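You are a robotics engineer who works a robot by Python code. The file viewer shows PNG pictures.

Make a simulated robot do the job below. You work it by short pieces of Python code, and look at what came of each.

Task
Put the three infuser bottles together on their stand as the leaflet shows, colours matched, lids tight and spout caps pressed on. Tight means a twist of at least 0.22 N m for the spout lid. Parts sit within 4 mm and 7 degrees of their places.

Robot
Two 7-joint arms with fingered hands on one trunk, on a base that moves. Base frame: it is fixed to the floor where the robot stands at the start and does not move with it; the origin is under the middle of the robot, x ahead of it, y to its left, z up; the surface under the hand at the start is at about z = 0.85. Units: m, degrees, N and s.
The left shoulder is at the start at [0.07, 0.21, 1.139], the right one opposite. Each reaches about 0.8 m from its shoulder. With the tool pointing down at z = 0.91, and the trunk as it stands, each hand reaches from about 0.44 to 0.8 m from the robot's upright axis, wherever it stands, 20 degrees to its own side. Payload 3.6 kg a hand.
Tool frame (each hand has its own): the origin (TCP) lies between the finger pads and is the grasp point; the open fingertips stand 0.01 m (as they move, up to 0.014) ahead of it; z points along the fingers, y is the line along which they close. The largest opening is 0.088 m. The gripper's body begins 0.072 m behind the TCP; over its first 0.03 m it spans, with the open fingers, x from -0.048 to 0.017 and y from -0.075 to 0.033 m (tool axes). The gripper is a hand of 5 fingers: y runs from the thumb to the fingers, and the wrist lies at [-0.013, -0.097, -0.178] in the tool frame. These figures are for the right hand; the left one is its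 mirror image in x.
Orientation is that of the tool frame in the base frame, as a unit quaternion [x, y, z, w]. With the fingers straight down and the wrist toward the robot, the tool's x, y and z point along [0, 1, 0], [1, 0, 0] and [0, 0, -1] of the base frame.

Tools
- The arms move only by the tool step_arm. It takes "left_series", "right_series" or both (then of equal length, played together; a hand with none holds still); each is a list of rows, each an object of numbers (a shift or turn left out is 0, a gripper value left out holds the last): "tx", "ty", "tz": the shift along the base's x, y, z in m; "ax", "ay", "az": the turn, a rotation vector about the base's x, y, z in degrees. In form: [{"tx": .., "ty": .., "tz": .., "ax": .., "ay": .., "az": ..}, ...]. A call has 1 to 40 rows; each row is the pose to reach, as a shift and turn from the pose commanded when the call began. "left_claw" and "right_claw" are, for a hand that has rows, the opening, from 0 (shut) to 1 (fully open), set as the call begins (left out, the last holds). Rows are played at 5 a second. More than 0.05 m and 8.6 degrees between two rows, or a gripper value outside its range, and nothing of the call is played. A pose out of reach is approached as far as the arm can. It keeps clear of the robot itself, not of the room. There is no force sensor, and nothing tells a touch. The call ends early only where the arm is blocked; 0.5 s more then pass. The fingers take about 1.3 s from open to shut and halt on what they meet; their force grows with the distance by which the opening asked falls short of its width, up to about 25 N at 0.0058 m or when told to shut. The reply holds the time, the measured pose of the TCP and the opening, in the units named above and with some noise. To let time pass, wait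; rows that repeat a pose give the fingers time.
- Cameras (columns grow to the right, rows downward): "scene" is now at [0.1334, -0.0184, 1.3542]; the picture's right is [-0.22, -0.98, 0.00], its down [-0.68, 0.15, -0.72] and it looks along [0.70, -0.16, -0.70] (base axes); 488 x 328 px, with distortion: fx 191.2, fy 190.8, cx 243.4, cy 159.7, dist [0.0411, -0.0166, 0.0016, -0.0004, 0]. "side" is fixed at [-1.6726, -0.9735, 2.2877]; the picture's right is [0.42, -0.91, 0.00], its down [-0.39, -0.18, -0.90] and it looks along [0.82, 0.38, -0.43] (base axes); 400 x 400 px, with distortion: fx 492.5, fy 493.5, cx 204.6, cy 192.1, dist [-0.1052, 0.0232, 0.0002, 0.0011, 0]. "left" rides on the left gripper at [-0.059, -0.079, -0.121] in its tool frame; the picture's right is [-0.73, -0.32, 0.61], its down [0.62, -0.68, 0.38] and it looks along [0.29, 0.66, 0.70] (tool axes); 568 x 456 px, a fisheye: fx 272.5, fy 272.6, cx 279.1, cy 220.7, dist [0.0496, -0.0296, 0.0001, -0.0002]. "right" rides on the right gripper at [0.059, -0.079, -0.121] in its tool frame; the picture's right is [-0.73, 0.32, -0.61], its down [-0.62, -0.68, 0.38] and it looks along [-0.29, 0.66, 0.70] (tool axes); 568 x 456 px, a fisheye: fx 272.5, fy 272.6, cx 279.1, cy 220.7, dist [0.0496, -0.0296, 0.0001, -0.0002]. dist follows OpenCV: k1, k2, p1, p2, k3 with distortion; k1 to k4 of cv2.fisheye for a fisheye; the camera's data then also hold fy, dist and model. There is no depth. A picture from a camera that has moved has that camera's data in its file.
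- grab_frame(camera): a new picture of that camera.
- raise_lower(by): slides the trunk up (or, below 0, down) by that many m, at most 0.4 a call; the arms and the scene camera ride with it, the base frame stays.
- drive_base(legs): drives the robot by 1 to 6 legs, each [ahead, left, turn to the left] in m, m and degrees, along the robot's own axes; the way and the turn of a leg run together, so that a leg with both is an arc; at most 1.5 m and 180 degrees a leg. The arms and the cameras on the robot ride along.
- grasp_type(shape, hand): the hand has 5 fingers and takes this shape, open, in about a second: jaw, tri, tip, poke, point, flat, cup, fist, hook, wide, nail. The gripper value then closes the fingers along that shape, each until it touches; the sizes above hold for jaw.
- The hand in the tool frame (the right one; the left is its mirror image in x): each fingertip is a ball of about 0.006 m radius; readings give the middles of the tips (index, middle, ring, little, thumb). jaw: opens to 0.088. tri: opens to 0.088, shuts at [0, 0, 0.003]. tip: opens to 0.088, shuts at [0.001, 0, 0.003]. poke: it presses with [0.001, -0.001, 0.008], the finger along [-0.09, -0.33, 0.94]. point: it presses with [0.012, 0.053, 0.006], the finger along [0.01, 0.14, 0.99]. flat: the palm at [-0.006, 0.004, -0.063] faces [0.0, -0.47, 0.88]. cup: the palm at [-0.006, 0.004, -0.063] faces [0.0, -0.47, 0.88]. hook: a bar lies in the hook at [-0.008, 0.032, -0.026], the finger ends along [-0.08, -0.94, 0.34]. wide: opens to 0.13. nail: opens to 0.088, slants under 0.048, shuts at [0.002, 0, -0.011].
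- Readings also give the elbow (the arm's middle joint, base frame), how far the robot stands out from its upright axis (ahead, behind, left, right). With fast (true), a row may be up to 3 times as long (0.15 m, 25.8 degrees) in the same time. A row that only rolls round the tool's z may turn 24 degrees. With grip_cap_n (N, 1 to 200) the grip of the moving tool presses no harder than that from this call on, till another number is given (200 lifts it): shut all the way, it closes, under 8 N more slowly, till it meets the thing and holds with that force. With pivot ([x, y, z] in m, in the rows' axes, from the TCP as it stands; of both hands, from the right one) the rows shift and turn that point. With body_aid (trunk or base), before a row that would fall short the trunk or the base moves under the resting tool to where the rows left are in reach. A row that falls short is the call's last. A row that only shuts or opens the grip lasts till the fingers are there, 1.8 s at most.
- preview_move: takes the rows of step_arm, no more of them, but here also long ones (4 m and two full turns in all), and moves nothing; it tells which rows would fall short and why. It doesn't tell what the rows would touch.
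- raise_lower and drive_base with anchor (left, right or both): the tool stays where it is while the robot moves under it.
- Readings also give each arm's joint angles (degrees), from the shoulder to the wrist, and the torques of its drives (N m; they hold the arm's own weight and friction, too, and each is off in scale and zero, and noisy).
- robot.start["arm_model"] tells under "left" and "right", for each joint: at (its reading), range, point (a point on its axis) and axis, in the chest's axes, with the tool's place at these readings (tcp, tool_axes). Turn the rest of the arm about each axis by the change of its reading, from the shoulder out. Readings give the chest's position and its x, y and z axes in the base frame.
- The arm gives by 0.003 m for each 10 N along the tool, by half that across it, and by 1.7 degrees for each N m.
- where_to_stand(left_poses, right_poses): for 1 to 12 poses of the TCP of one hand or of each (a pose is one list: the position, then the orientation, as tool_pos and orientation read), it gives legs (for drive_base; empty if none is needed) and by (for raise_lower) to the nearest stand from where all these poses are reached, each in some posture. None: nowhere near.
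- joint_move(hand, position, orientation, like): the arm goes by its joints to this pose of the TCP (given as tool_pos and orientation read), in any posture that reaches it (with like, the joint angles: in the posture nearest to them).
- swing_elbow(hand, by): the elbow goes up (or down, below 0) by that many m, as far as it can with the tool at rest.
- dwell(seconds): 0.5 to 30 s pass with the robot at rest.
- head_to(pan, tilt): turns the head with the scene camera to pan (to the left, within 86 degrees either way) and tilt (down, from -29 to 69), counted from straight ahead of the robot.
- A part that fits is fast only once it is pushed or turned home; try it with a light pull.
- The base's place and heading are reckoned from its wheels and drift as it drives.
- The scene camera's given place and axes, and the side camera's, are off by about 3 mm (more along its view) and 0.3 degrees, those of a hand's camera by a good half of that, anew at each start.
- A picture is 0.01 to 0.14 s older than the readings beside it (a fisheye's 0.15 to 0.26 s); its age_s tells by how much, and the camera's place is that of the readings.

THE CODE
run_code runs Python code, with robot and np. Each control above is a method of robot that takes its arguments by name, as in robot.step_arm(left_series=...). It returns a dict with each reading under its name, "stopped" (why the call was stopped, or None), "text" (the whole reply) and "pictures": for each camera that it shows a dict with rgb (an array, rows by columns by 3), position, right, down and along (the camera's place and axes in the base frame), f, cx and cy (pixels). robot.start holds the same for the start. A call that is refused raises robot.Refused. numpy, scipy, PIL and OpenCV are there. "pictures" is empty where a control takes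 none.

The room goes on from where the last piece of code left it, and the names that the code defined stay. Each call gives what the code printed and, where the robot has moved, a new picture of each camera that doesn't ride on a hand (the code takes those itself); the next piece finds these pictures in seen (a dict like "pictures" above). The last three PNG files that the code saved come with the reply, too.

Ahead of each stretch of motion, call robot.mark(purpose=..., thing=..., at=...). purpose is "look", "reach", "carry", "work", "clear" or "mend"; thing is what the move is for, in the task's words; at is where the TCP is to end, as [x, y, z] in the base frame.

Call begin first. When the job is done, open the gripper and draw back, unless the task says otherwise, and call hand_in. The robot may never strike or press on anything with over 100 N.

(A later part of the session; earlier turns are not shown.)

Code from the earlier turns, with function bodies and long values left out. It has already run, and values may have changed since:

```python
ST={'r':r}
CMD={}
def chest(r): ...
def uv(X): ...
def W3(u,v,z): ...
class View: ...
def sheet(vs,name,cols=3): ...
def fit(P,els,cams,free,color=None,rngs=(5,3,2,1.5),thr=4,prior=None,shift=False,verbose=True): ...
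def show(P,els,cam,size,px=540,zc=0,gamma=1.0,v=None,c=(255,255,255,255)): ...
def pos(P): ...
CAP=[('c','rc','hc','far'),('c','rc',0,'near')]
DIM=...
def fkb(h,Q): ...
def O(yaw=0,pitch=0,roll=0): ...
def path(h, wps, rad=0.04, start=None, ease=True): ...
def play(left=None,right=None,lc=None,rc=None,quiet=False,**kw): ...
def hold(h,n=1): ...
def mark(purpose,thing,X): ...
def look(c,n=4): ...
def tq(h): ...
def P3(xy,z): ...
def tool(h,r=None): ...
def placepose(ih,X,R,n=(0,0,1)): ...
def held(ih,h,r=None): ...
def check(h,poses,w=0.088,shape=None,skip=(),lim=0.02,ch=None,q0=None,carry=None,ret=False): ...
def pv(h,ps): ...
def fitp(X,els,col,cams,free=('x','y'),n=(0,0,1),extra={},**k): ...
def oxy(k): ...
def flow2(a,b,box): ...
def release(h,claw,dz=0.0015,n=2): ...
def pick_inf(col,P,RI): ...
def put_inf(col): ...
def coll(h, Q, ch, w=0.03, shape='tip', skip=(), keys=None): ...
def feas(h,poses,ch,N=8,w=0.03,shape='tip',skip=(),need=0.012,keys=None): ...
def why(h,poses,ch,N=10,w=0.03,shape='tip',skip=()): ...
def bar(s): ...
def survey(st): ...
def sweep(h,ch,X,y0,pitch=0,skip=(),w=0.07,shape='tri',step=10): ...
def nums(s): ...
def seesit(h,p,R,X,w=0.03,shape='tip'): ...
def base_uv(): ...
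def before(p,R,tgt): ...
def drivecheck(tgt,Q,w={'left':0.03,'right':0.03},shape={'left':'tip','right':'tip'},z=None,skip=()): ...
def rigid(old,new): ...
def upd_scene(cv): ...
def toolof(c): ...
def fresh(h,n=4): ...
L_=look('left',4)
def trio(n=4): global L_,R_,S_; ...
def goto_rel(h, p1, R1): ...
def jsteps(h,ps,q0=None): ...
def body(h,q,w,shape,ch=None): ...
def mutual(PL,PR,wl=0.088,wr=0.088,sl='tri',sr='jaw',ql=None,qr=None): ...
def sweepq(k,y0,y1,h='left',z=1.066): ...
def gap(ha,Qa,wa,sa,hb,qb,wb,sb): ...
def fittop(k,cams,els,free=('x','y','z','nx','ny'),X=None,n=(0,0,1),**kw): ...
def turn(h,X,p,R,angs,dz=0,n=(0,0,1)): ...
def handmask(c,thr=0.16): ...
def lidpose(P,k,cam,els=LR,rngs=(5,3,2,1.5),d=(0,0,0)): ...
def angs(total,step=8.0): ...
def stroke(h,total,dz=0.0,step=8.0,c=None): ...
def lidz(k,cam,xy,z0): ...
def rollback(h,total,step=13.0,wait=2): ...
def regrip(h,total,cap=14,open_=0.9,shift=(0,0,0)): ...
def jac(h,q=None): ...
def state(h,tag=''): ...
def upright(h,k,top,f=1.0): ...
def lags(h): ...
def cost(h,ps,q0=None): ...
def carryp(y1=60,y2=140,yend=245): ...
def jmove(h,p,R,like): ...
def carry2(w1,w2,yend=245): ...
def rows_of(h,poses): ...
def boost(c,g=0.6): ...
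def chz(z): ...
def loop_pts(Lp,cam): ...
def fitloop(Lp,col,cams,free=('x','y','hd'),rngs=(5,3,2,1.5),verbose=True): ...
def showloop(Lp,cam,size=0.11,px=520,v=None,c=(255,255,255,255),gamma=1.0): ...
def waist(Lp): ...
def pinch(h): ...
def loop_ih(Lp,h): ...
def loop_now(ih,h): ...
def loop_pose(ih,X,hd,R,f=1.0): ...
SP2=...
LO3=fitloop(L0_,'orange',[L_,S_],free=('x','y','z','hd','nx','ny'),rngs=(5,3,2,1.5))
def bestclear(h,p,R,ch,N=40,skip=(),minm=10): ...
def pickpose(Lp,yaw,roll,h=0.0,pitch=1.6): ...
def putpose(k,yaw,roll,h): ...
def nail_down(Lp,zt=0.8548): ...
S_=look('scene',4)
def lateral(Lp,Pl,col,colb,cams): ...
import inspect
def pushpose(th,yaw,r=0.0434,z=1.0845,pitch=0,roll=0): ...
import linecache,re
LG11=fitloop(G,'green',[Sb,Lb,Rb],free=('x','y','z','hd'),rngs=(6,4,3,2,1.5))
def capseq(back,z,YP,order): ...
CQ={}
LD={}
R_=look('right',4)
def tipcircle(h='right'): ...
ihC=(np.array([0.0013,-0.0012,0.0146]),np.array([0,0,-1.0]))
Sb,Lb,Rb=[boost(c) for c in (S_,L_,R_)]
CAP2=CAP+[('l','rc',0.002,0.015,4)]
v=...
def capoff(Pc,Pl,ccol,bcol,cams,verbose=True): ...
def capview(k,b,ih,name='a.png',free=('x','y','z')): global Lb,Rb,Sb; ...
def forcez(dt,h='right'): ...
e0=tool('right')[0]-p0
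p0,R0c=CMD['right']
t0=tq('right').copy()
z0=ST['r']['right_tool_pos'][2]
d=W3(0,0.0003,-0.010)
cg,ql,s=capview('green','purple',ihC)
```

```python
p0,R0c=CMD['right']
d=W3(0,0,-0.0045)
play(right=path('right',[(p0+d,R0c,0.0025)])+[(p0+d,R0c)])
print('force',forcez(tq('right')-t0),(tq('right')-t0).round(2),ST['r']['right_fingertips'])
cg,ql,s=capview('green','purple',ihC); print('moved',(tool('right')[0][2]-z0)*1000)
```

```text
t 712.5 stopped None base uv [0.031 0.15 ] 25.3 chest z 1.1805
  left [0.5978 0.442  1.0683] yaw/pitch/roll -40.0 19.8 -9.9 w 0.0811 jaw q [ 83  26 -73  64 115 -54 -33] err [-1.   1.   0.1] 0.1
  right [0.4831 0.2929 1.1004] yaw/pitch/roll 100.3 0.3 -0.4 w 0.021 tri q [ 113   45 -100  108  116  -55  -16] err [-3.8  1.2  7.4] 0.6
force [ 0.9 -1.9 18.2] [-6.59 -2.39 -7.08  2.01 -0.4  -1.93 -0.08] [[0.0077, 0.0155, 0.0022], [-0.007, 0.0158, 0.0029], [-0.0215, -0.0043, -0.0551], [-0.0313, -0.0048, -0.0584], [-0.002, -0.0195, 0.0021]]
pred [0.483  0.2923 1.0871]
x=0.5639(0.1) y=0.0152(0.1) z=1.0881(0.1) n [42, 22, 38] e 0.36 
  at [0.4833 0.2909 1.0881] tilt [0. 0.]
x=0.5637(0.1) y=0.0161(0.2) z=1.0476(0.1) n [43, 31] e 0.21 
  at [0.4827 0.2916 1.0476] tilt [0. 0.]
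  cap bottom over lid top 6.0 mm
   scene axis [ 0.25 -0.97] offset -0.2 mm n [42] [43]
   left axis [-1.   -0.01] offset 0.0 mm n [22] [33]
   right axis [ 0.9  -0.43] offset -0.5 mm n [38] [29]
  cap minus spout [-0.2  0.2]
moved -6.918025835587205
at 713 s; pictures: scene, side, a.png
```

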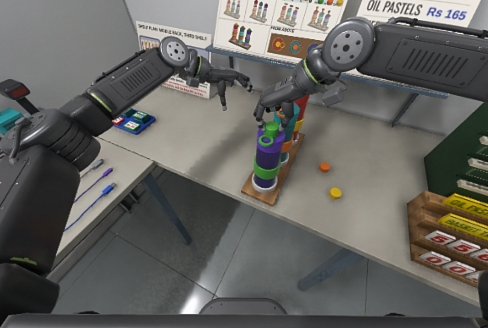

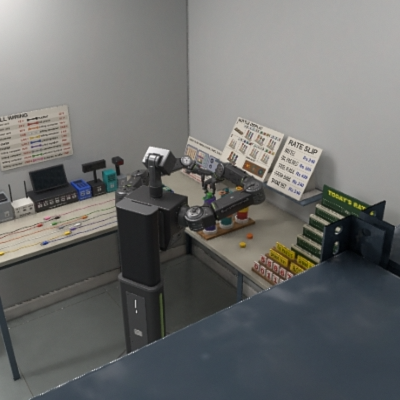

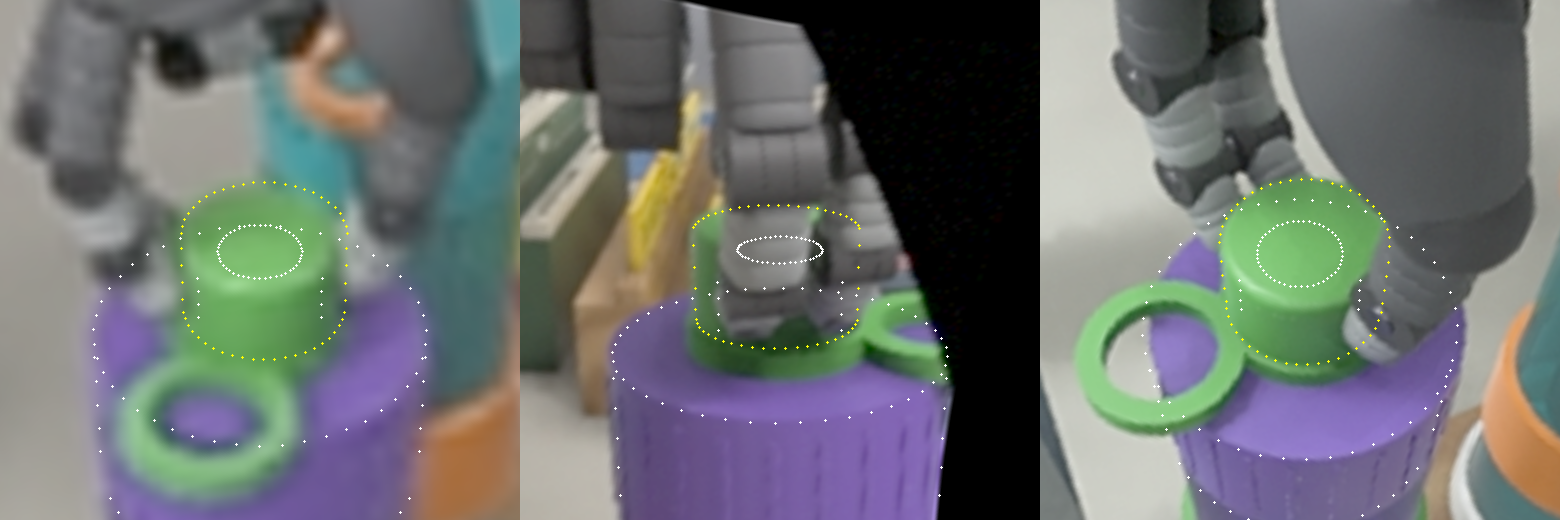

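```python
p0,R0c=CMD['right']; keepG=(p0.copy(),R0c); Lpress=Lb; Rpress=Rb
d=W3(0,0,0.0115)
play(right=path('right',[(p0+d,R0c,0.004)]))
print('force',forcez(tq('right')-t0),(tq('right')-t0).round(2),ST['r']['right_fingertips'])
cg,ql,s=capview('green','purple',ihC); print('moved',(tool('right')[0][2]-z0)*1000)
```

```text
t 713.8 stopped None base uv [0.031 0.15 ] 25.3 chest z 1.179
  left [0.5983 0.4402 1.0688] yaw/pitch/roll -39.9 19.8 -9.9 w 0.0811 jaw q [ 84  26 -73  65 115 -54 -32] err [-0.5 -0.7  0.6] 0.2
  right [0.4846 0.2928 1.1038] yaw/pitch/roll 100.2 -0.1 -0.2 w 0.0209 tri q [ 113   45 -100  107  117  -56  -16] err [-2.2  1.2 -0.7] 0.3
force [ 0.5  1.7 -3.9] [ 1.94  0.3   0.8  -0.15  0.07  0.04  0.04] [[0.0077, 0.0155, 0.0022], [-0.007, 0.0158, 0.0029], [-0.0215, -0.0043, -0.0551], [-0.0313, -0.0048, -0.0584], [-0.002, -0.0195, 0.0021]]
pred [0.484  0.2924 1.0895]
x=0.5654(0.1) y=0.0150(0.1) z=1.0891(0.1) n [47, 27, 37] e 0.31 
  at [0.4848 0.2915 1.0891] tilt [0. 0.]
x=0.5646(0.2) y=0.0151(0.2) z=1.0496(0.2) n [44, 34] e 0.27 
  at [0.484  0.2911 1.0496] tilt [0. 0.]
  cap bottom over lid top 5.0 mm
   scene axis [ 0.25 -0.97] offset -0.7 mm n [47] [42]
   left axis [-1.   -0.01] offset -1.5 mm n [23] [33]
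   right axis [ 0.9  -0.43] offset -0.4 mm n [37] [30]
  cap minus spout [0.9 1.3]
moved -4.523031895664165
at 714 s; pictures: scene, side, a.png
```

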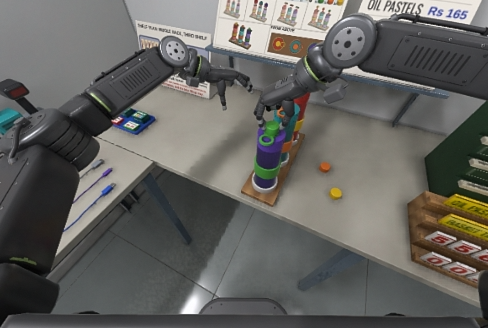

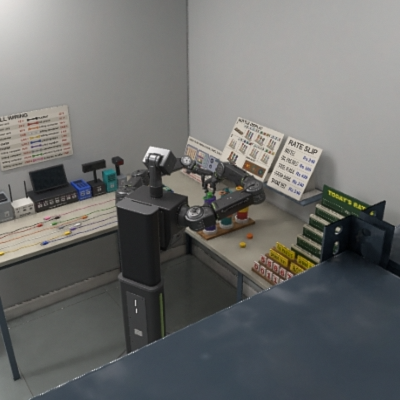

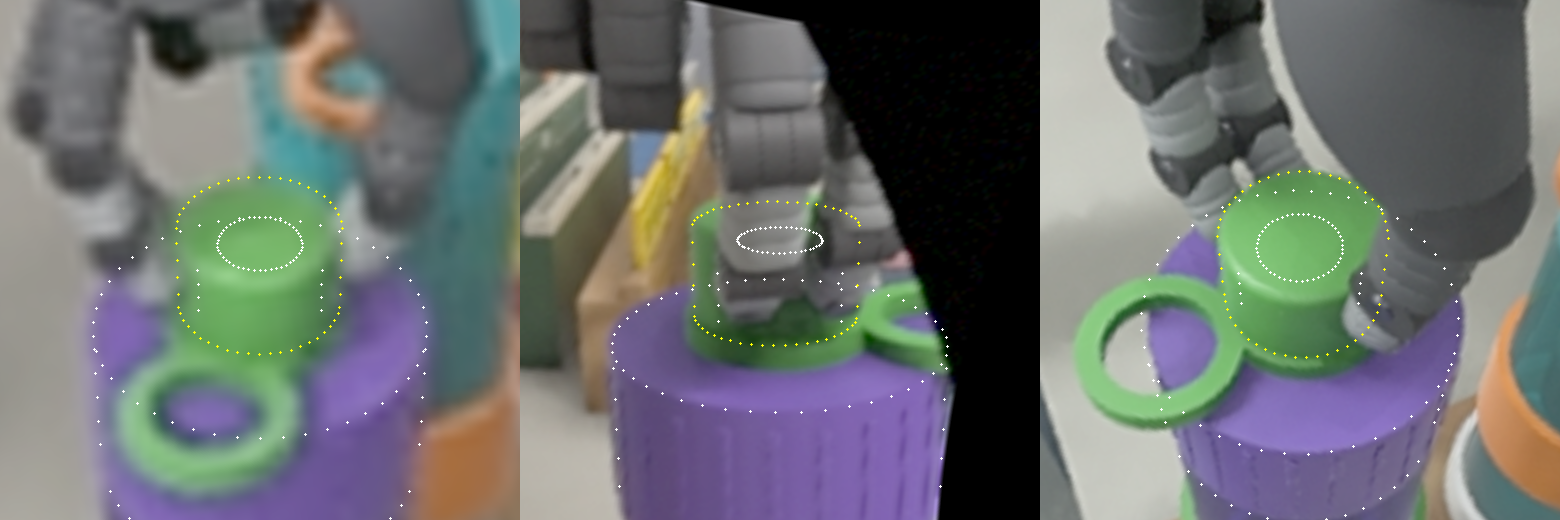

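```python
p0,R0c=CMD['right']; L0=Lb
d=W3(0,0,0.003)
play(right=[(p0+d,R0c)])
print('force',forcez(tq('right')-t0),(tq('right')-t0).round(2),ST['r']['right_fingertips'])
cg,ql,s=capview('green','purple',ihC); print('moved',(tool('right')[0][2]-z0)*1000)
```

```text
t 714.4 stopped None base uv [0.031 0.15 ] 25.3 chest z 1.179
  left [0.5983 0.4402 1.0686] yaw/pitch/roll -40.0 19.8 -9.9 w 0.0811 jaw q [ 84  26 -73  65 115 -54 -32] err [-0.5 -0.7  0.4] 0.1
  right [0.4854 0.2921 1.1071] yaw/pitch/roll 100.2 -0.1 -0.2 w 0.0209 tri q [ 113   45 -100  107  117  -56  -16] err [-1.5  0.5 -0.4] 0.3
force [ 0.2 -1.9 -3.1] [ 1.77 -0.96  1.09 -0.67  0.15 -0.06 -0.04] [[0.0077, 0.0155, 0.0022], [-0.007, 0.0158, 0.0029], [-0.0215, -0.0043, -0.0551], [-0.0313, -0.0048, -0.0584], [-0.002, -0.0195, 0.0021]]
pred [0.4843 0.292  1.0926]
x=0.5656(0.2) y=0.0146(0.1) z=1.0920(0.1) n [46, 29, 36] e 0.38 
  at [0.4851 0.2912 1.092 ] tilt [0. 0.]
x=0.5647(0.2) y=0.0149(0.2) z=1.0525(0.1) n [44, 32] e 0.26 
  at [0.4841 0.291  1.0525] tilt [0. 0.]
  cap bottom over lid top 5.0 mm
   scene axis [ 0.25 -0.97] offset -0.5 mm n [42] [42]
   left axis [-1.   -0.01] offset -0.2 mm n [28] [31]
   right axis [ 0.9  -0.43] offset -0.4 mm n [37] [32]
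  cap minus spout [0.  0.6]
moved -1.4115739532210014
at 714 s; pictures: scene, side, a.png
```

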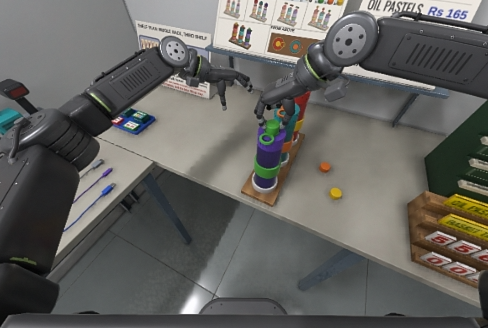

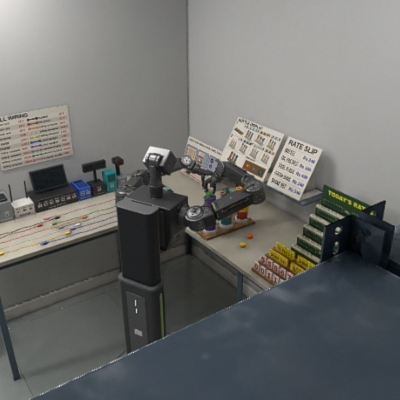

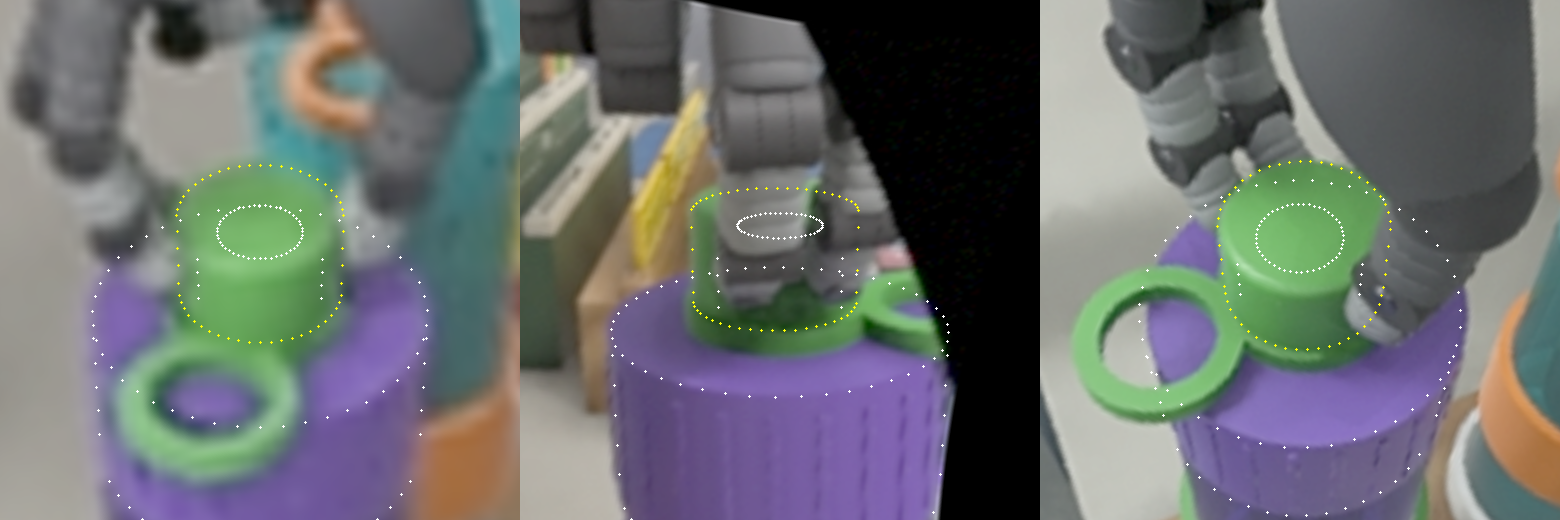

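```python
p0,R0c=CMD['right']
d=W3(-0.0008,0.0003,-0.005)
play(right=path('right',[(p0+d,R0c,0.003)]),quiet=True)
mark('clear','green spout cap',p0+[0,0,0.03])
p0,R0c=CMD['right']
play(right=hold('right',3),rc=0.6)
X=pos(CQ['orange']); YA=80
mark('reach','orange spout cap',P3(X,0.865))
wps=[(p0+[0,0,0.04],R0c,0.018),(P3(W3(0.55,0.17,0),1.14),O(92)),(P3(X+W3(-0.01,0,0),1.0),O(YA)),(P3(X+W3(0.002,-0.001,0),0.892),O(YA),0.035)]
ps=path('right',wps,rad=0.03); print(cost('right',ps)); check('right',ps,w=0.053,shape='tri',lim=0.05,skip=('table',)); print(pv('right',ps))
```

```text
t 717.3 stopped None base uv [0.031 0.15 ] 25.3 chest z 1.1791
  left [0.5982 0.4401 1.0685] yaw/pitch/roll -40.0 19.8 -9.9 w 0.0811 jaw q [ 84  26 -73  65 115 -54 -32] err [-0.6 -0.8  0.3] 0.1
  right [0.4843 0.2925 1.103 ] yaw/pitch/roll 100.2 -0.1 -0.2 w 0.0522 tri q [ 113   45 -100  108  116  -56  -16] err [-1.7  0.6  0.5] 0.3
(np.float64(5.6512852960836994), 14, 14, [89, 62, -108, 89, 116, -40, -43])
right 14 rows; ik fails [] q end [89, 62, -108, 89, 116, -40, -43] | purple.spout:tip 14@0, cap_orange:tip 19@13, purple.lid:tip 20@0, purple.neck:tip 37@0
every row is in reach
at 717 s; pictures: scene, side
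```

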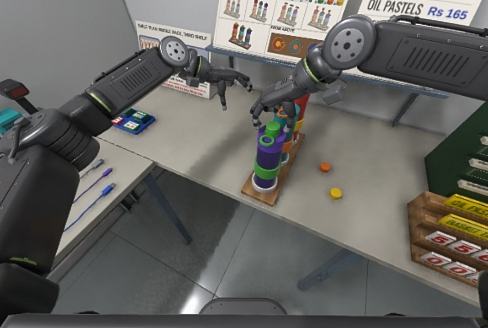

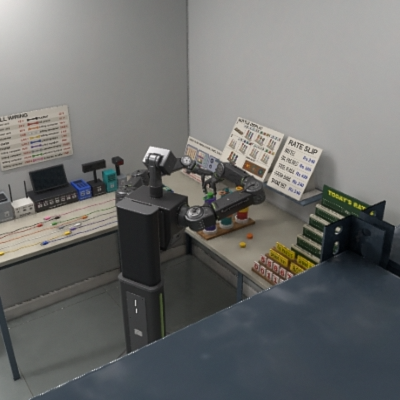

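```python
play(right=ps); fresh('right'); trio()
co=fitp(pos(CQ['orange']),CAP,'orange',[R_],free=('x','y'),rngs=(12,8,4,2,1.5))
co2=fitp(pos(co),CAP,'orange',[R_],free=('x','y','z'),rngs=(4,2,1.5))
Sb,Lb=boost(S_),boost(L_)
q=fitp(pos(LD['green']),SP2,'purple',[Sb,Lb],free=('x','y','z'),rngs=(3,2,1.5))
cg=fitp(pos(q)+[0,0,0.0395],CAP2,'green',[Sb,Lb],free=('x','y','z'),rngs=(3,2,1.5)); print('cap bottom over lid top %.1f'%((cg['z']-q['z']-DIM['hl'])*1000))
lg=fitloop({**LG11,'x':q['x'],'y':q['y'],'z':q['z']+DIM['hl']},'green',[Sb],free=('x','y','hd'))
v=View(Lb,P3(pos(q),1.09),0.1,540); show(cg,CAP2,Lb,0.1,v=v)
sheet([show(co,CAP,R_,0.12,zc=0.015),v,showloop(lg,Sb,px=540)],'a.png')
```

```text
t 720.7 stopped None base uv [0.031 0.15 ] 25.3 chest z 1.1869
  left [0.5985 0.4397 1.0683] yaw/pitch/roll -40.0 19.7 -10.0 w 0.0811 jaw q [ 83  26 -73  65 115 -54 -33] err [-0.3 -1.2  0.1] 0.1
  right [0.6396 0.1262 0.8912] yaw/pitch/roll 80.1 0.1 -0.1 w 0.0521 tri q [  87   63 -107   90  115  -39  -43] err [-1.8  1.2 -0.8] 0.2
x=0.6192(0.0) y=-0.2078(0.0) n [47] e 0.09 
  at [0.6412 0.1241 0.851 ] tilt [0. 0.]
x=0.6190(0.1) y=-0.2078(0.0) z=0.8513(0.2) n [47] e 0.07 
  at [0.6411 0.124  0.8513] tilt [0. 0.]
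x=0.5645(0.1) y=0.0144(0.2) z=1.0478(0.1) n [48, 41] e 0.23 
  at [0.4843 0.2905 1.0478] tilt [0. 0.]
x=0.5644(0.2) y=0.0147(0.3) z=1.0887(0.1) n [46, 47] e 0.33 
  at [0.484  0.2908 1.0887] tilt [0. 0.]
cap bottom over lid top 6.5
Traceback (most recent call last):
  File "code246", line 8, in <module>
    lg=fitloop({**LG11,'x':q['x'],'y':q['y'],'z':q['z']+DIM['hl']},'green',[Sb],free=('x','y','hd'))
  File "code180", line 16, in fitloop
    X,T,vis=loop_pts(Lp,c); E,nn,ok=find_edges(c,X,T,rng,col,4,c.get('mask')); D.append((E,nn,ok&vis))
            ~~~~~~~~^^^^^^
  File "code180", line 5, in loop_pts
    e=dvec(Lp['hd']); e=e-(e@n)*n; e/=np.linalg.norm(e); Q=dict(P); Q['x'],Q['y'],Q['z']=pos(P)+e*LD
                                                                                                ~^~~
TypeError: unsupported operand type(s) for *: 'float' and 'dict'
at 721 s; pictures: scene, side
```

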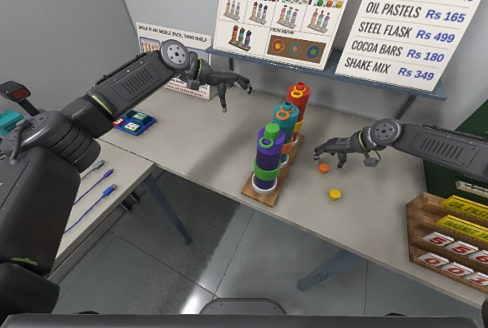

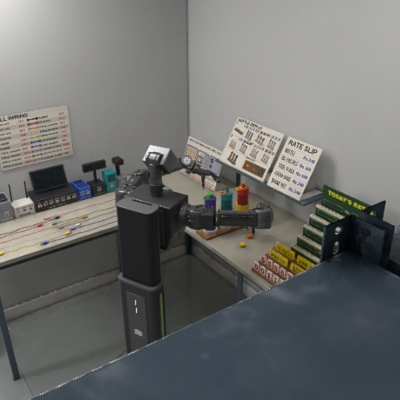

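```python
LIDP=LD
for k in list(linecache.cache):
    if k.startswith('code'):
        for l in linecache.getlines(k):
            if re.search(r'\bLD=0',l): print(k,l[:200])
LD=0.0315
exec(inspect.getsource(capview).replace('LD[k]','LIDP[k]'))
lg=fitloop({**LG11,'x':q['x'],'y':q['y'],'z':q['z']+DIM['hl']},'green',[Sb],free=('x','y','hd'))
v=View(Lb,P3(pos(q),1.09),0.08,540); v2=View(Lb,P3(pos(q),1.09),0.08,540); show(cg,CAP2,Lb,0.1,v=v); show(q,SP2,Lb,0.1,v=v,c=(255,255,0,255))
sheet([show(co,CAP,R_,0.12,zc=0.015),v,v2,showloop(lg,Sb,px=540)],'a.png',cols=2)
```

```text
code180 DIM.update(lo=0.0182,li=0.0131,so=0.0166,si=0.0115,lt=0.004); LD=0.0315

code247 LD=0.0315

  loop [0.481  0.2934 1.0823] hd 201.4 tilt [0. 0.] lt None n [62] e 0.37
at 721 s; pictures: a.png
```

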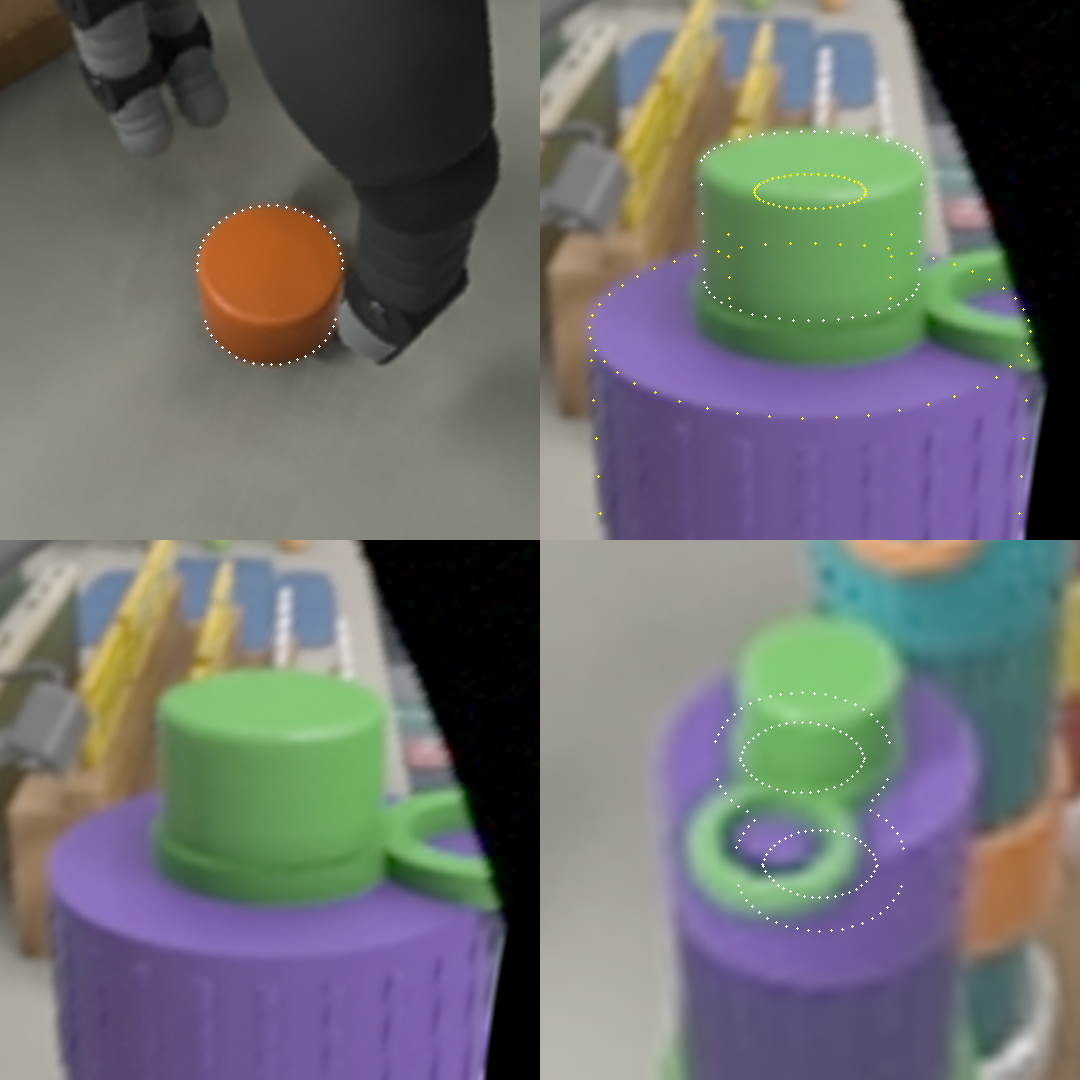

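```python
lg=fitloop({**LG11,'x':q['x'],'y':q['y'],'z':q['z']+DIM['hl']+0.001},'green',[Sb],free=('hd',),rngs=(2,1.5,1.2))
Sb,Lb=boost(S_),boost(L_)
LIDP['orange']=fitp(pos(LIDP['orange']),SP2,'teal',[Sb,Lb],free=('x','y','z'),rngs=(3,2,1.5))
LIDP['yellow']=fitp(pos(LIDP['yellow']),SP2,'red',[Sb,Lb],free=('x','y','z'),rngs=(3,2,1.5))
X=pos(co2); T=P3(X,0.8650)+W3(0.0015,-0.0008,0)
play(right=path('right',[(P3(T,0.88),O(YA),0.012),(T,O(YA),0.010)],rad=0.005),quiet=True); fresh('right')
R_=look('right',3); co=fitp(pos(co2),CAP,'orange',[R_],free=('x','y','z'),rngs=(6,4,2,1.5))
p,R=tool('right'); e=R.inv().apply(pos(co)-p); print('cap in tool',e.round(4))
if abs(e[0]-0.001)<0.003 and abs(e[1])<0.004:
    play(right=hold('right',3),rc=0,grip_cap_n=20); fresh('right'); print(ST['r']['right_fingertips'],tipcircle())
    R_=look('right',4); co=fitp(pos(co),CAP,'orange',[R_],free=('x','y','z'),rngs=(8,4,2,1.5))
    p,R=tool('right'); print('cap in tool',R.inv().apply(pos(co)-p).round(4))
sheet([show(co,CAP,R_,0.10,zc=0.012),showloop(lg,Sb,px=540)],'a.png')
```

```text
loop [0.4843 0.2905 1.0833] hd 178.8 tilt [0. 0.] lt None n [53] e 0.60
x=0.6623(0.1) y=-0.0437(0.2) z=1.0484(0.1) n [111, 98] e 0.27 
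  at [0.598  0.2881 1.0484] tilt [0. 0.]
x=0.7611(0.2) y=-0.1041(0.2) z=1.0488(0.1) n [116, 97] e 0.23 
  at [0.7137 0.2842 1.0488] tilt [0. 0.]
x=0.6188(0.1) y=-0.2090(0.1) z=0.8508(0.2) n [44] e 0.07 
  at [0.6414 0.1228 0.8508] tilt [0. 0.]
cap in tool [-0.0002 -0.001   0.0144]
t 724.3 stopped None base uv [0.031 0.15 ] 25.3 chest z 1.1869
  left [0.5986 0.4398 1.0681] yaw/pitch/roll -40.0 19.7 -10.0 w 0.0811 jaw q [ 83  26 -73  65 115 -54 -33] err [-0.3 -1.2 -0.1] 0.1
  right [0.641  0.1227 0.8648] yaw/pitch/roll 80.1 0.1 -0.1 w 0.0252 tri q [  83   62 -107   87  116  -37  -46] err [-1.7 -0.4 -0.2] 0.2
[[0.0071, 0.0167, 0.003], [-0.0074, 0.0178, 0.003], [-0.0213, -0.0061, -0.0522], [-0.0297, -0.0054, -0.0572], [0.0, -0.0209, 0.0016]] (array([-0.0015, -0.0011]), np.float64(0.019822375395571395))
x=0.6265(0.8) y=-0.2075(0.3) z=0.8390(1.1) n [29] e 0.44 
  at [0.6475 0.1279 0.839 ] tilt [0. 0.]
cap in tool [-0.0054  0.005   0.026 ]
at 724 s; pictures: scene, side, a.png
```

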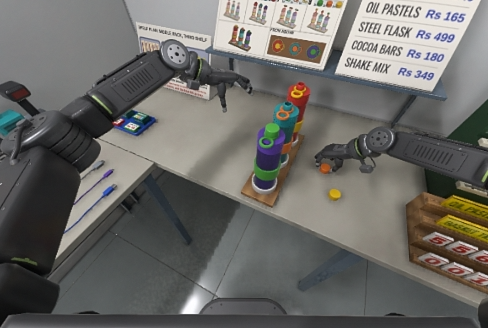

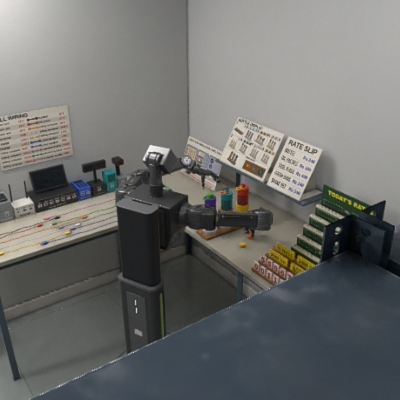

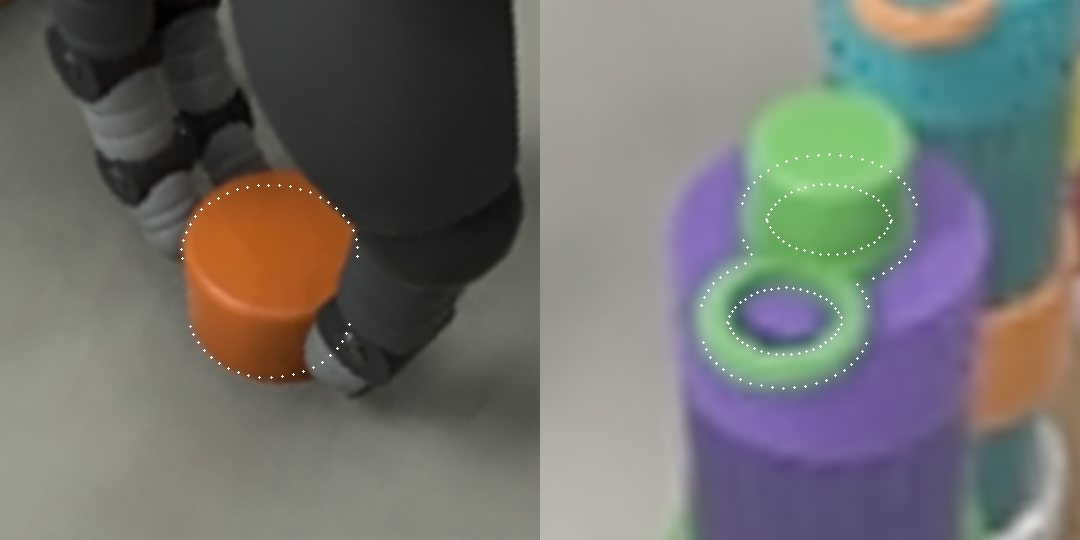

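```python
ihC=(np.array([-0.0008,-0.0012,0.0143]),np.array([0,0,-1.0]))
Y=pos(LIDP['orange']); YB=78
pT,RT=placepose(ihC,P3(Y,1.1095)+W3(0.002,-0.001,0),O(YB))
p0,R0c=CMD['right']
wps=[(p0+[0,0,0.05],R0c,0.025),(P3(p0*0.7+pT*0.3,1.135),O(79)),(pT+[0,0,0.016],RT,0.035),(pT,RT,0.012)]
ps=path('right',wps,rad=0.04); print(cost('right',ps))
res,bad,F=check('right',ps,w=0.03,shape='tri',lim=0.04,skip=('table','cap_orange'),carry=(np.array([[0,0,0.006]]),np.array([0.017])),ret=True); print(res,bad)
mutual([tuple(CMD['left'])],ps,wl=0.081,wr=0.03,sl='jaw',sr='tri')
if not bad and all(v[0]>0.015 or v[2]>=len(ps)-2 for v in res.values()):
    mark('carry','orange spout cap',pT-[0,0,0.022])
    play(right=ps)
    co,ql,s=capview('orange','teal',ihC)
```

```text
(np.float64(4.798910143971767), 17, 13, [112, 41, -101, 88, 111, -57, -8])
{'teal.lid': (np.float64(0.01879999999999983), 'load', 12), 'teal.spout': (np.float64(-0.001200000000000187), 'load', 12), 'teal.loop': (np.float64(0.013799999999999937), 'load', 12), 'teal.neck': (np.float64(0.03529999999999979), 'load', 12)} []
  arms apart 83 mm ('finger', 'finger', 12)
t 727.5 stopped None base uv [0.031 0.15 ] 25.3 chest z 1.1875
  left [0.598  0.4392 1.0677] yaw/pitch/roll -40.0 19.7 -9.9 w 0.0811 jaw q [ 83  26 -73  65 115 -54 -33] err [-0.8 -1.7 -0.5] 0.0
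  right [0.5978 0.2888 1.1244] yaw/pitch/roll 77.9 -0.2 -0.1 w 0.0238 tri q [ 113   42 -102   90  110  -57   -7] err [-1.6  0.3  0.6] 0.2
pred [0.5988 0.2864 1.1095]
x=0.6621(0.2) y=-0.0469(0.2) z=1.1098(0.2) n [51, 35, 33] e 0.46 
  at [0.5994 0.2852 1.1098] tilt [0. 0.]
x=0.6623(0.1) y=-0.0437(0.3) z=1.0485(0.1) n [56, 76] e 0.25 
  at [0.598  0.2881 1.0485] tilt [0. 0.]
  cap bottom over lid top 26.8 mm
   scene axis [ 0.18 -0.98] offset 0.1 mm n [55] [58]
   left axis [-0.86 -0.51] offset 0.1 mm n [35] [77]
   right axis [ 0.67 -0.74] offset 0.2 mm n [33] [39]
  cap minus spout [-0.  -0.2]
at 728 s; pictures: scene, side, a.png
```

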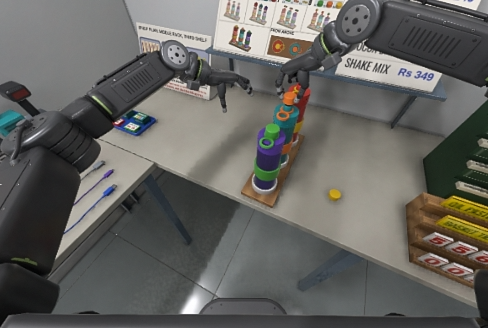

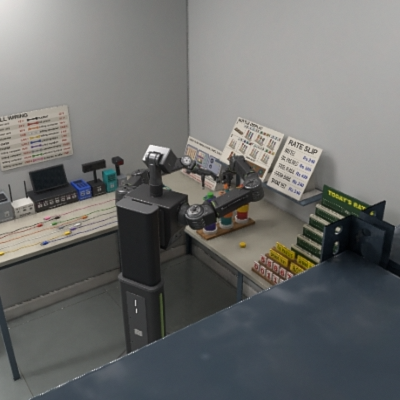

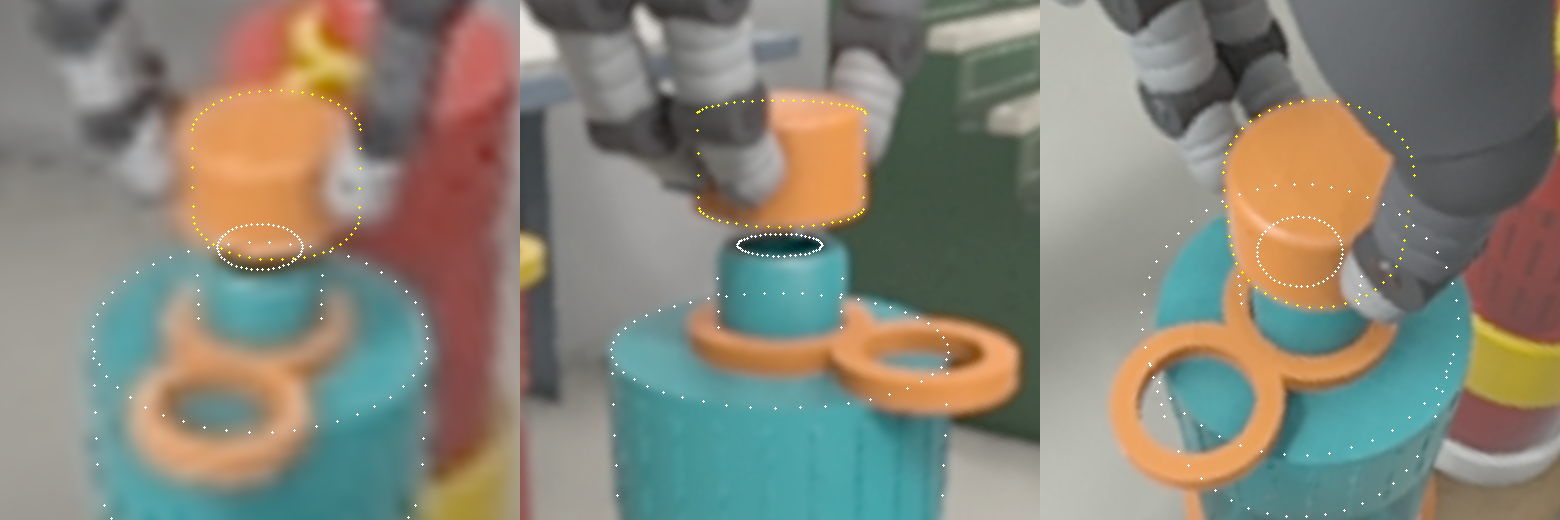

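```python
def press(k,b,gap,s):
    global t0,z0
    p0,R0c=CMD['right']; t0=tq('right').copy(); z0=ST['r']['right_tool_pos'][2]
    c=W3(-s[0]*0.8,-s[1]*0.8,0); D=gap+0.0042
    mark('work',k+' spout cap',p0+c-[0,0,gap-0.005])
    ps=path('right',[(p0+c-[0,0,0.004],R0c,0.004),(p0+c-[0,0,D-0.009],R0c,0.005),(p0+c-[0,0,D],R0c,0.003)],rad=0.001)
    play(right=ps+[ps[-1]],grip_cap_n=25)
    print('force',forcez(tq('right')-t0),ST['r']['right_fingertips'])
    return capview(k,b,ihC)
co,ql,s=press('orange','teal',0.0268,s)
```

```text
t 729.6 stopped None base uv [0.031 0.15 ] 25.3 chest z 1.1873
  left [0.597  0.4401 1.0699] yaw/pitch/roll -40.0 19.7 -9.9 w 0.0811 jaw q [ 83  26 -73  65 115 -54 -33] err [-1.8 -0.8  1.7] 0.0
  right [0.5954 0.2903 1.1006] yaw/pitch/roll 77.7 0.2 -0.5 w 0.0223 tri q [ 110   43 -102   92  108  -54   -6] err [-4.   1.7  7.8] 0.7
force [-0.6 -1.9 14.9] [[0.0074, 0.0152, 0.0032], [-0.0067, 0.0172, 0.001], [-0.0208, -0.0041, -0.0549], [-0.0303, -0.0041, -0.0587], [0.0003, -0.0199, 0.0011]]
pred [0.5976 0.2897 1.0878]
x=0.6619(0.2) y=-0.0433(0.3) z=1.0893(0.2) n [46, 37, 25] e 0.45 
  at [0.5974 0.2883 1.0893] tilt [0. 0.]
x=0.6618(0.2) y=-0.0440(0.3) z=1.0483(0.2) n [43, 32] e 0.23 
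  at [0.5976 0.2876 1.0483] tilt [0. 0.]
  cap bottom over lid top 6.4 mm
   scene axis [ 0.18 -0.98] offset -1.0 mm n [43] [40]
   left axis [-0.86 -0.52] offset -0.1 mm n [36] [32]
   right axis [ 0.65 -0.76] offset -0.1 mm n [25] [32]
  cap minus spout [-0.   0.6]
at 730 s; pictures: scene, side, a.png
```

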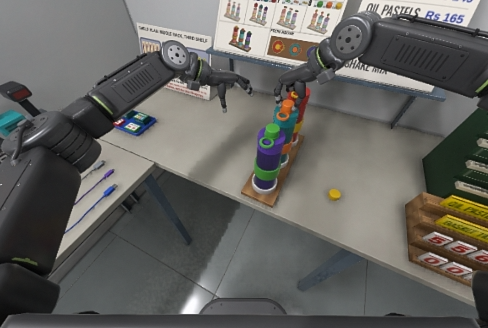

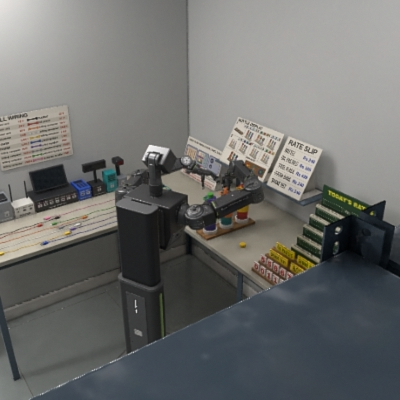

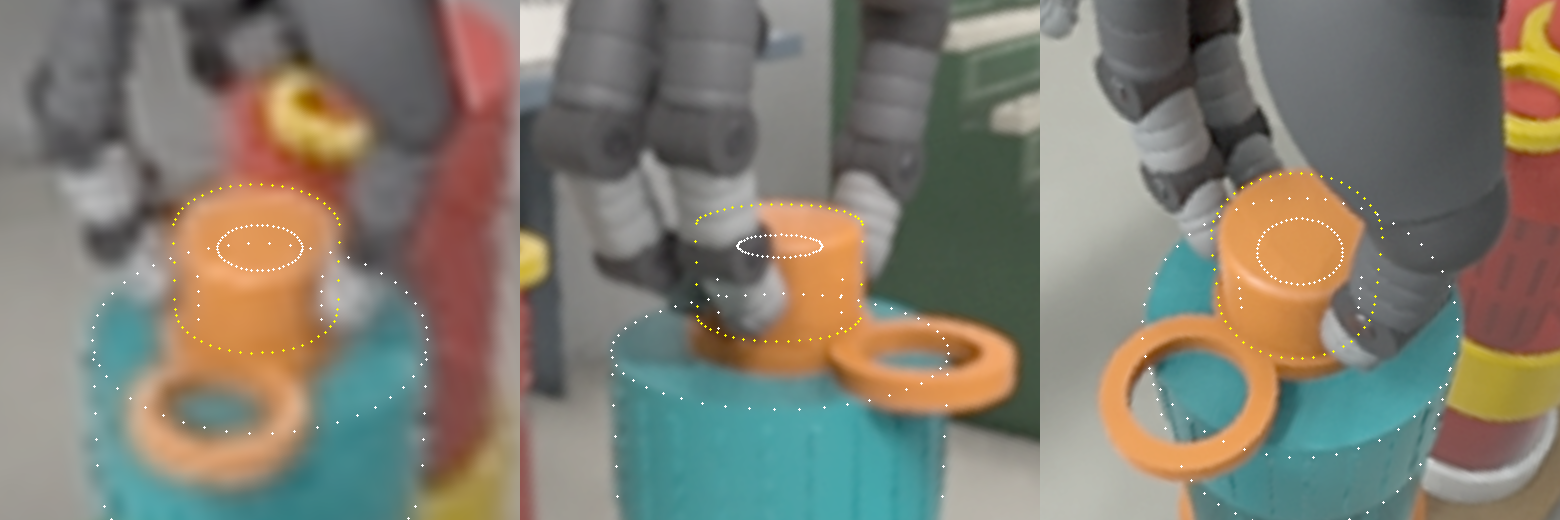

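```python
p0,R0c=CMD['right']
play(right=path('right',[(p0+W3(-0.0008,0.0003,0.0135),R0c,0.005)]))
print('force',forcez(tq('right')-t0))
co,ql,s=capview('orange','teal',ihC); print('lid rose %.1f mm'%((ql['z']-LIDP['orange']['z'])*1000))
```

```text
t 730.9 stopped None base uv [0.031 0.15 ] 25.3 chest z 1.1874
  left [0.5988 0.4408 1.0693] yaw/pitch/roll -40.0 19.7 -9.9 w 0.0811 jaw q [ 83  26 -73  65 115 -54 -33] err [-0.  -0.1  1.1] 0.0
  right [0.5957 0.2905 1.1064] yaw/pitch/roll 77.8 -0.1 -0.3 w 0.0218 tri q [ 110   42 -102   92  108  -55   -6] err [-2.9  1.5  0.1] 0.4
force [-0.4 -2.2 -0.8]
pred [0.5969 0.2882 1.0921]
x=0.6613(0.3) y=-0.0435(0.3) z=1.0926(0.3) n [55, 30, 27] e 0.54 
  at [0.5969 0.2878 1.0926] tilt [0. 0.]
x=0.6623(0.1) y=-0.0443(0.2) z=1.0520(0.1) n [40, 31] e 0.20 
  at [0.5982 0.2876 1.052 ] tilt [0. 0.]
  cap bottom over lid top 6.1 mm
   scene axis [ 0.18 -0.98] offset -1.1 mm n [55] [43]
   left axis [-0.86 -0.51] offset 0.3 mm n [35] [30]
   right axis [ 0.65 -0.76] offset -2.3 mm n [28] [33]
  cap minus spout [-1.4  1.3]
lid rose 3.6 mm
at 731 s; pictures: scene, side, a.png
```

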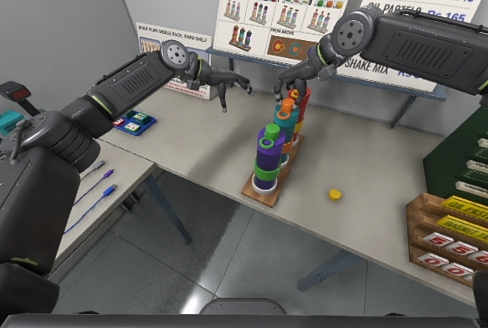

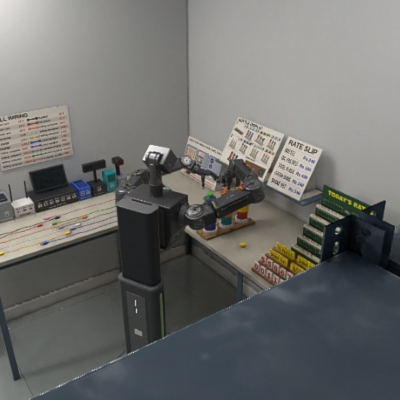

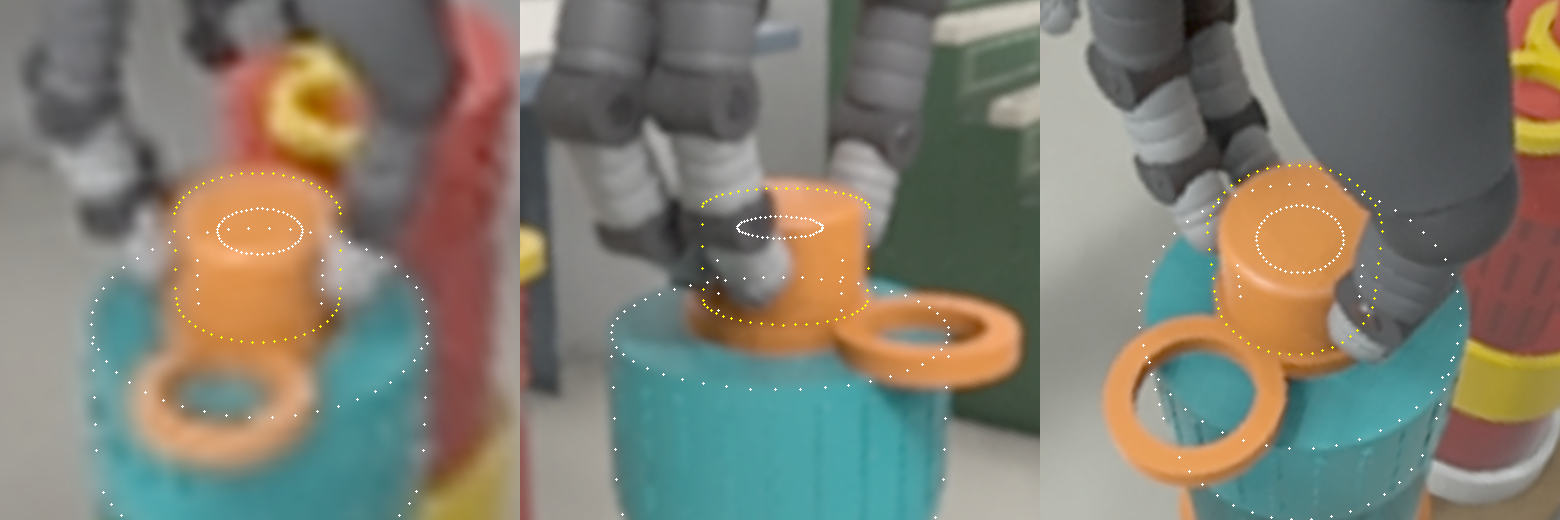

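```python
p0,R0c=CMD['right']
play(right=path('right',[(p0+W3(0.0003,0,-0.0053),R0c,0.003)]),quiet=True)
mark('clear','orange spout cap',p0+[0,0,0.03])
p0,R0c=CMD['right']
play(right=hold('right',3),rc=0.6,quiet=True)
X=pos(CQ['yellow'])+W3(0.0018,-0.002,0); YA=88
mark('reach','yellow spout cap',P3(X,0.865))
wps=[(p0+[0,0,0.04],R0c,0.018),(P3(W3(0.575,0.15,0),1.135),O(82)),(P3(X+W3(0.005,0.005,0),1.0),O(YA)),(P3(X+W3(0.002,-0.001,0),0.892),O(YA),0.035)]
ps=path('right',wps,rad=0.03); print(cost('right',ps))
res,bad,F=check('right',ps,w=0.053,shape='tri',lim=0.05,skip=('table','cap_green','cap_orange'),ret=True); print(res,bad)
if not bad and all(v[0]>0.012 for v in res.values()):
    play(right=ps); fresh('right'); trio()
    cy=fitp(X,CAP,'yellow',[R_],free=('x','y'),rngs=(12,8,4,2,1.5))
    cy2=fitp(pos(cy),CAP,'yellow',[R_],free=('x','y','z'),rngs=(4,2,1.5))
    Sb,Lb=boost(S_),boost(L_)
    q=fitp(pos(LIDP['orange']),SP2,'teal',[Sb,Lb],free=('x','y','z'),rngs=(3,2,1.5))
    co=fitp(pos(q)+[0,0,0.040],CAP2,'orange',[Sb,Lb],free=('x','y','z'),rngs=(3,2,1.5)); print('cap bottom over lid top %.1f'%((co['z']-q['z']-DIM['hl'])*1000))
    lo=fitloop({**LO3,'x':q['x'],'y':q['y'],'z':q['z']+DIM['hl']+0.001},'orange',[Sb,Lb],free=('hd',),rngs=(2,1.5,1.2))
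    LIDP['yellow']=fitp(pos(LIDP['yellow']),SP2,'red',[Sb,Lb],free=('x','y','z'),rngs=(3,2,1.5))
    sheet([show(cy,CAP,R_,0.12,zc=0.015),View(Lb,P3(pos(q),1.09),0.1,540),showloop(lo,Sb,px=540)],'a.png')
```

```text
(np.float64(7.300655130822058), 16, 13, [91, 78, -113, 109, 111, -40, -47])
{'teal.neck': (np.float64(0.03581989122452384), 'tip', 0), 'teal.lid': (np.float64(0.018900552849612118), 'tip', 0), 'teal.spout': (np.float64(0.014684343917107127), 'tip', 0), 'teal.loop': (np.float64(0.016863723285044464), 'tip', 0), 'cap_yellow': (np.float64(0.017372774205576938), 'tip', 12)} []
t 737.7 stopped None base uv [0.031 0.15 ] 25.3 chest z 1.1907
  left [0.5992 0.4396 1.0683] yaw/pitch/roll -40.0 19.7 -9.9 w 0.0811 jaw q [ 82  26 -73  65 115 -54 -33] err [ 0.4 -1.4  0.1] 0.0
  right [0.5507 0.077  0.8896] yaw/pitch/roll 87.8 -0.2 -0.1 w 0.0509 tri q [  86   78 -108  110  109  -40  -46] err [-0.2  2.9 -2.4] 0.3
x=0.5160(0.2) y=-0.2050(0.3) n [48] e 0.46 
  at [0.5501 0.0757 0.851 ] tilt [0. 0.]
x=0.5146(0.1) y=-0.2057(0.1) z=0.8536(0.2) n [48] e 0.07 
  at [0.5492 0.0744 0.8536] tilt [0. 0.]
x=0.6618(0.2) y=-0.0446(0.4) z=1.0486(0.2) n [45, 39] e 0.29 
  at [0.598  0.2871 1.0486] tilt [0. 0.]
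x=0.6616(0.2) y=-0.0436(0.6) z=1.0900(0.2) n [53, 52] e 0.42 
  at [0.5973 0.2878 1.09  ] tilt [0. 0.]
cap bottom over lid top 6.9
  loop [0.598  0.2871 1.0841] hd 178.5 tilt [ 0.2 -0.7] lt None n [123, 102] e 0.37
x=0.7604(0.1) y=-0.1040(0.2) z=1.0493(0.1) n [113, 99] e 0.18 
  at [0.713  0.2839 1.0493] tilt [0. 0.]
at 738 s; pictures: scene, side, a.png
```

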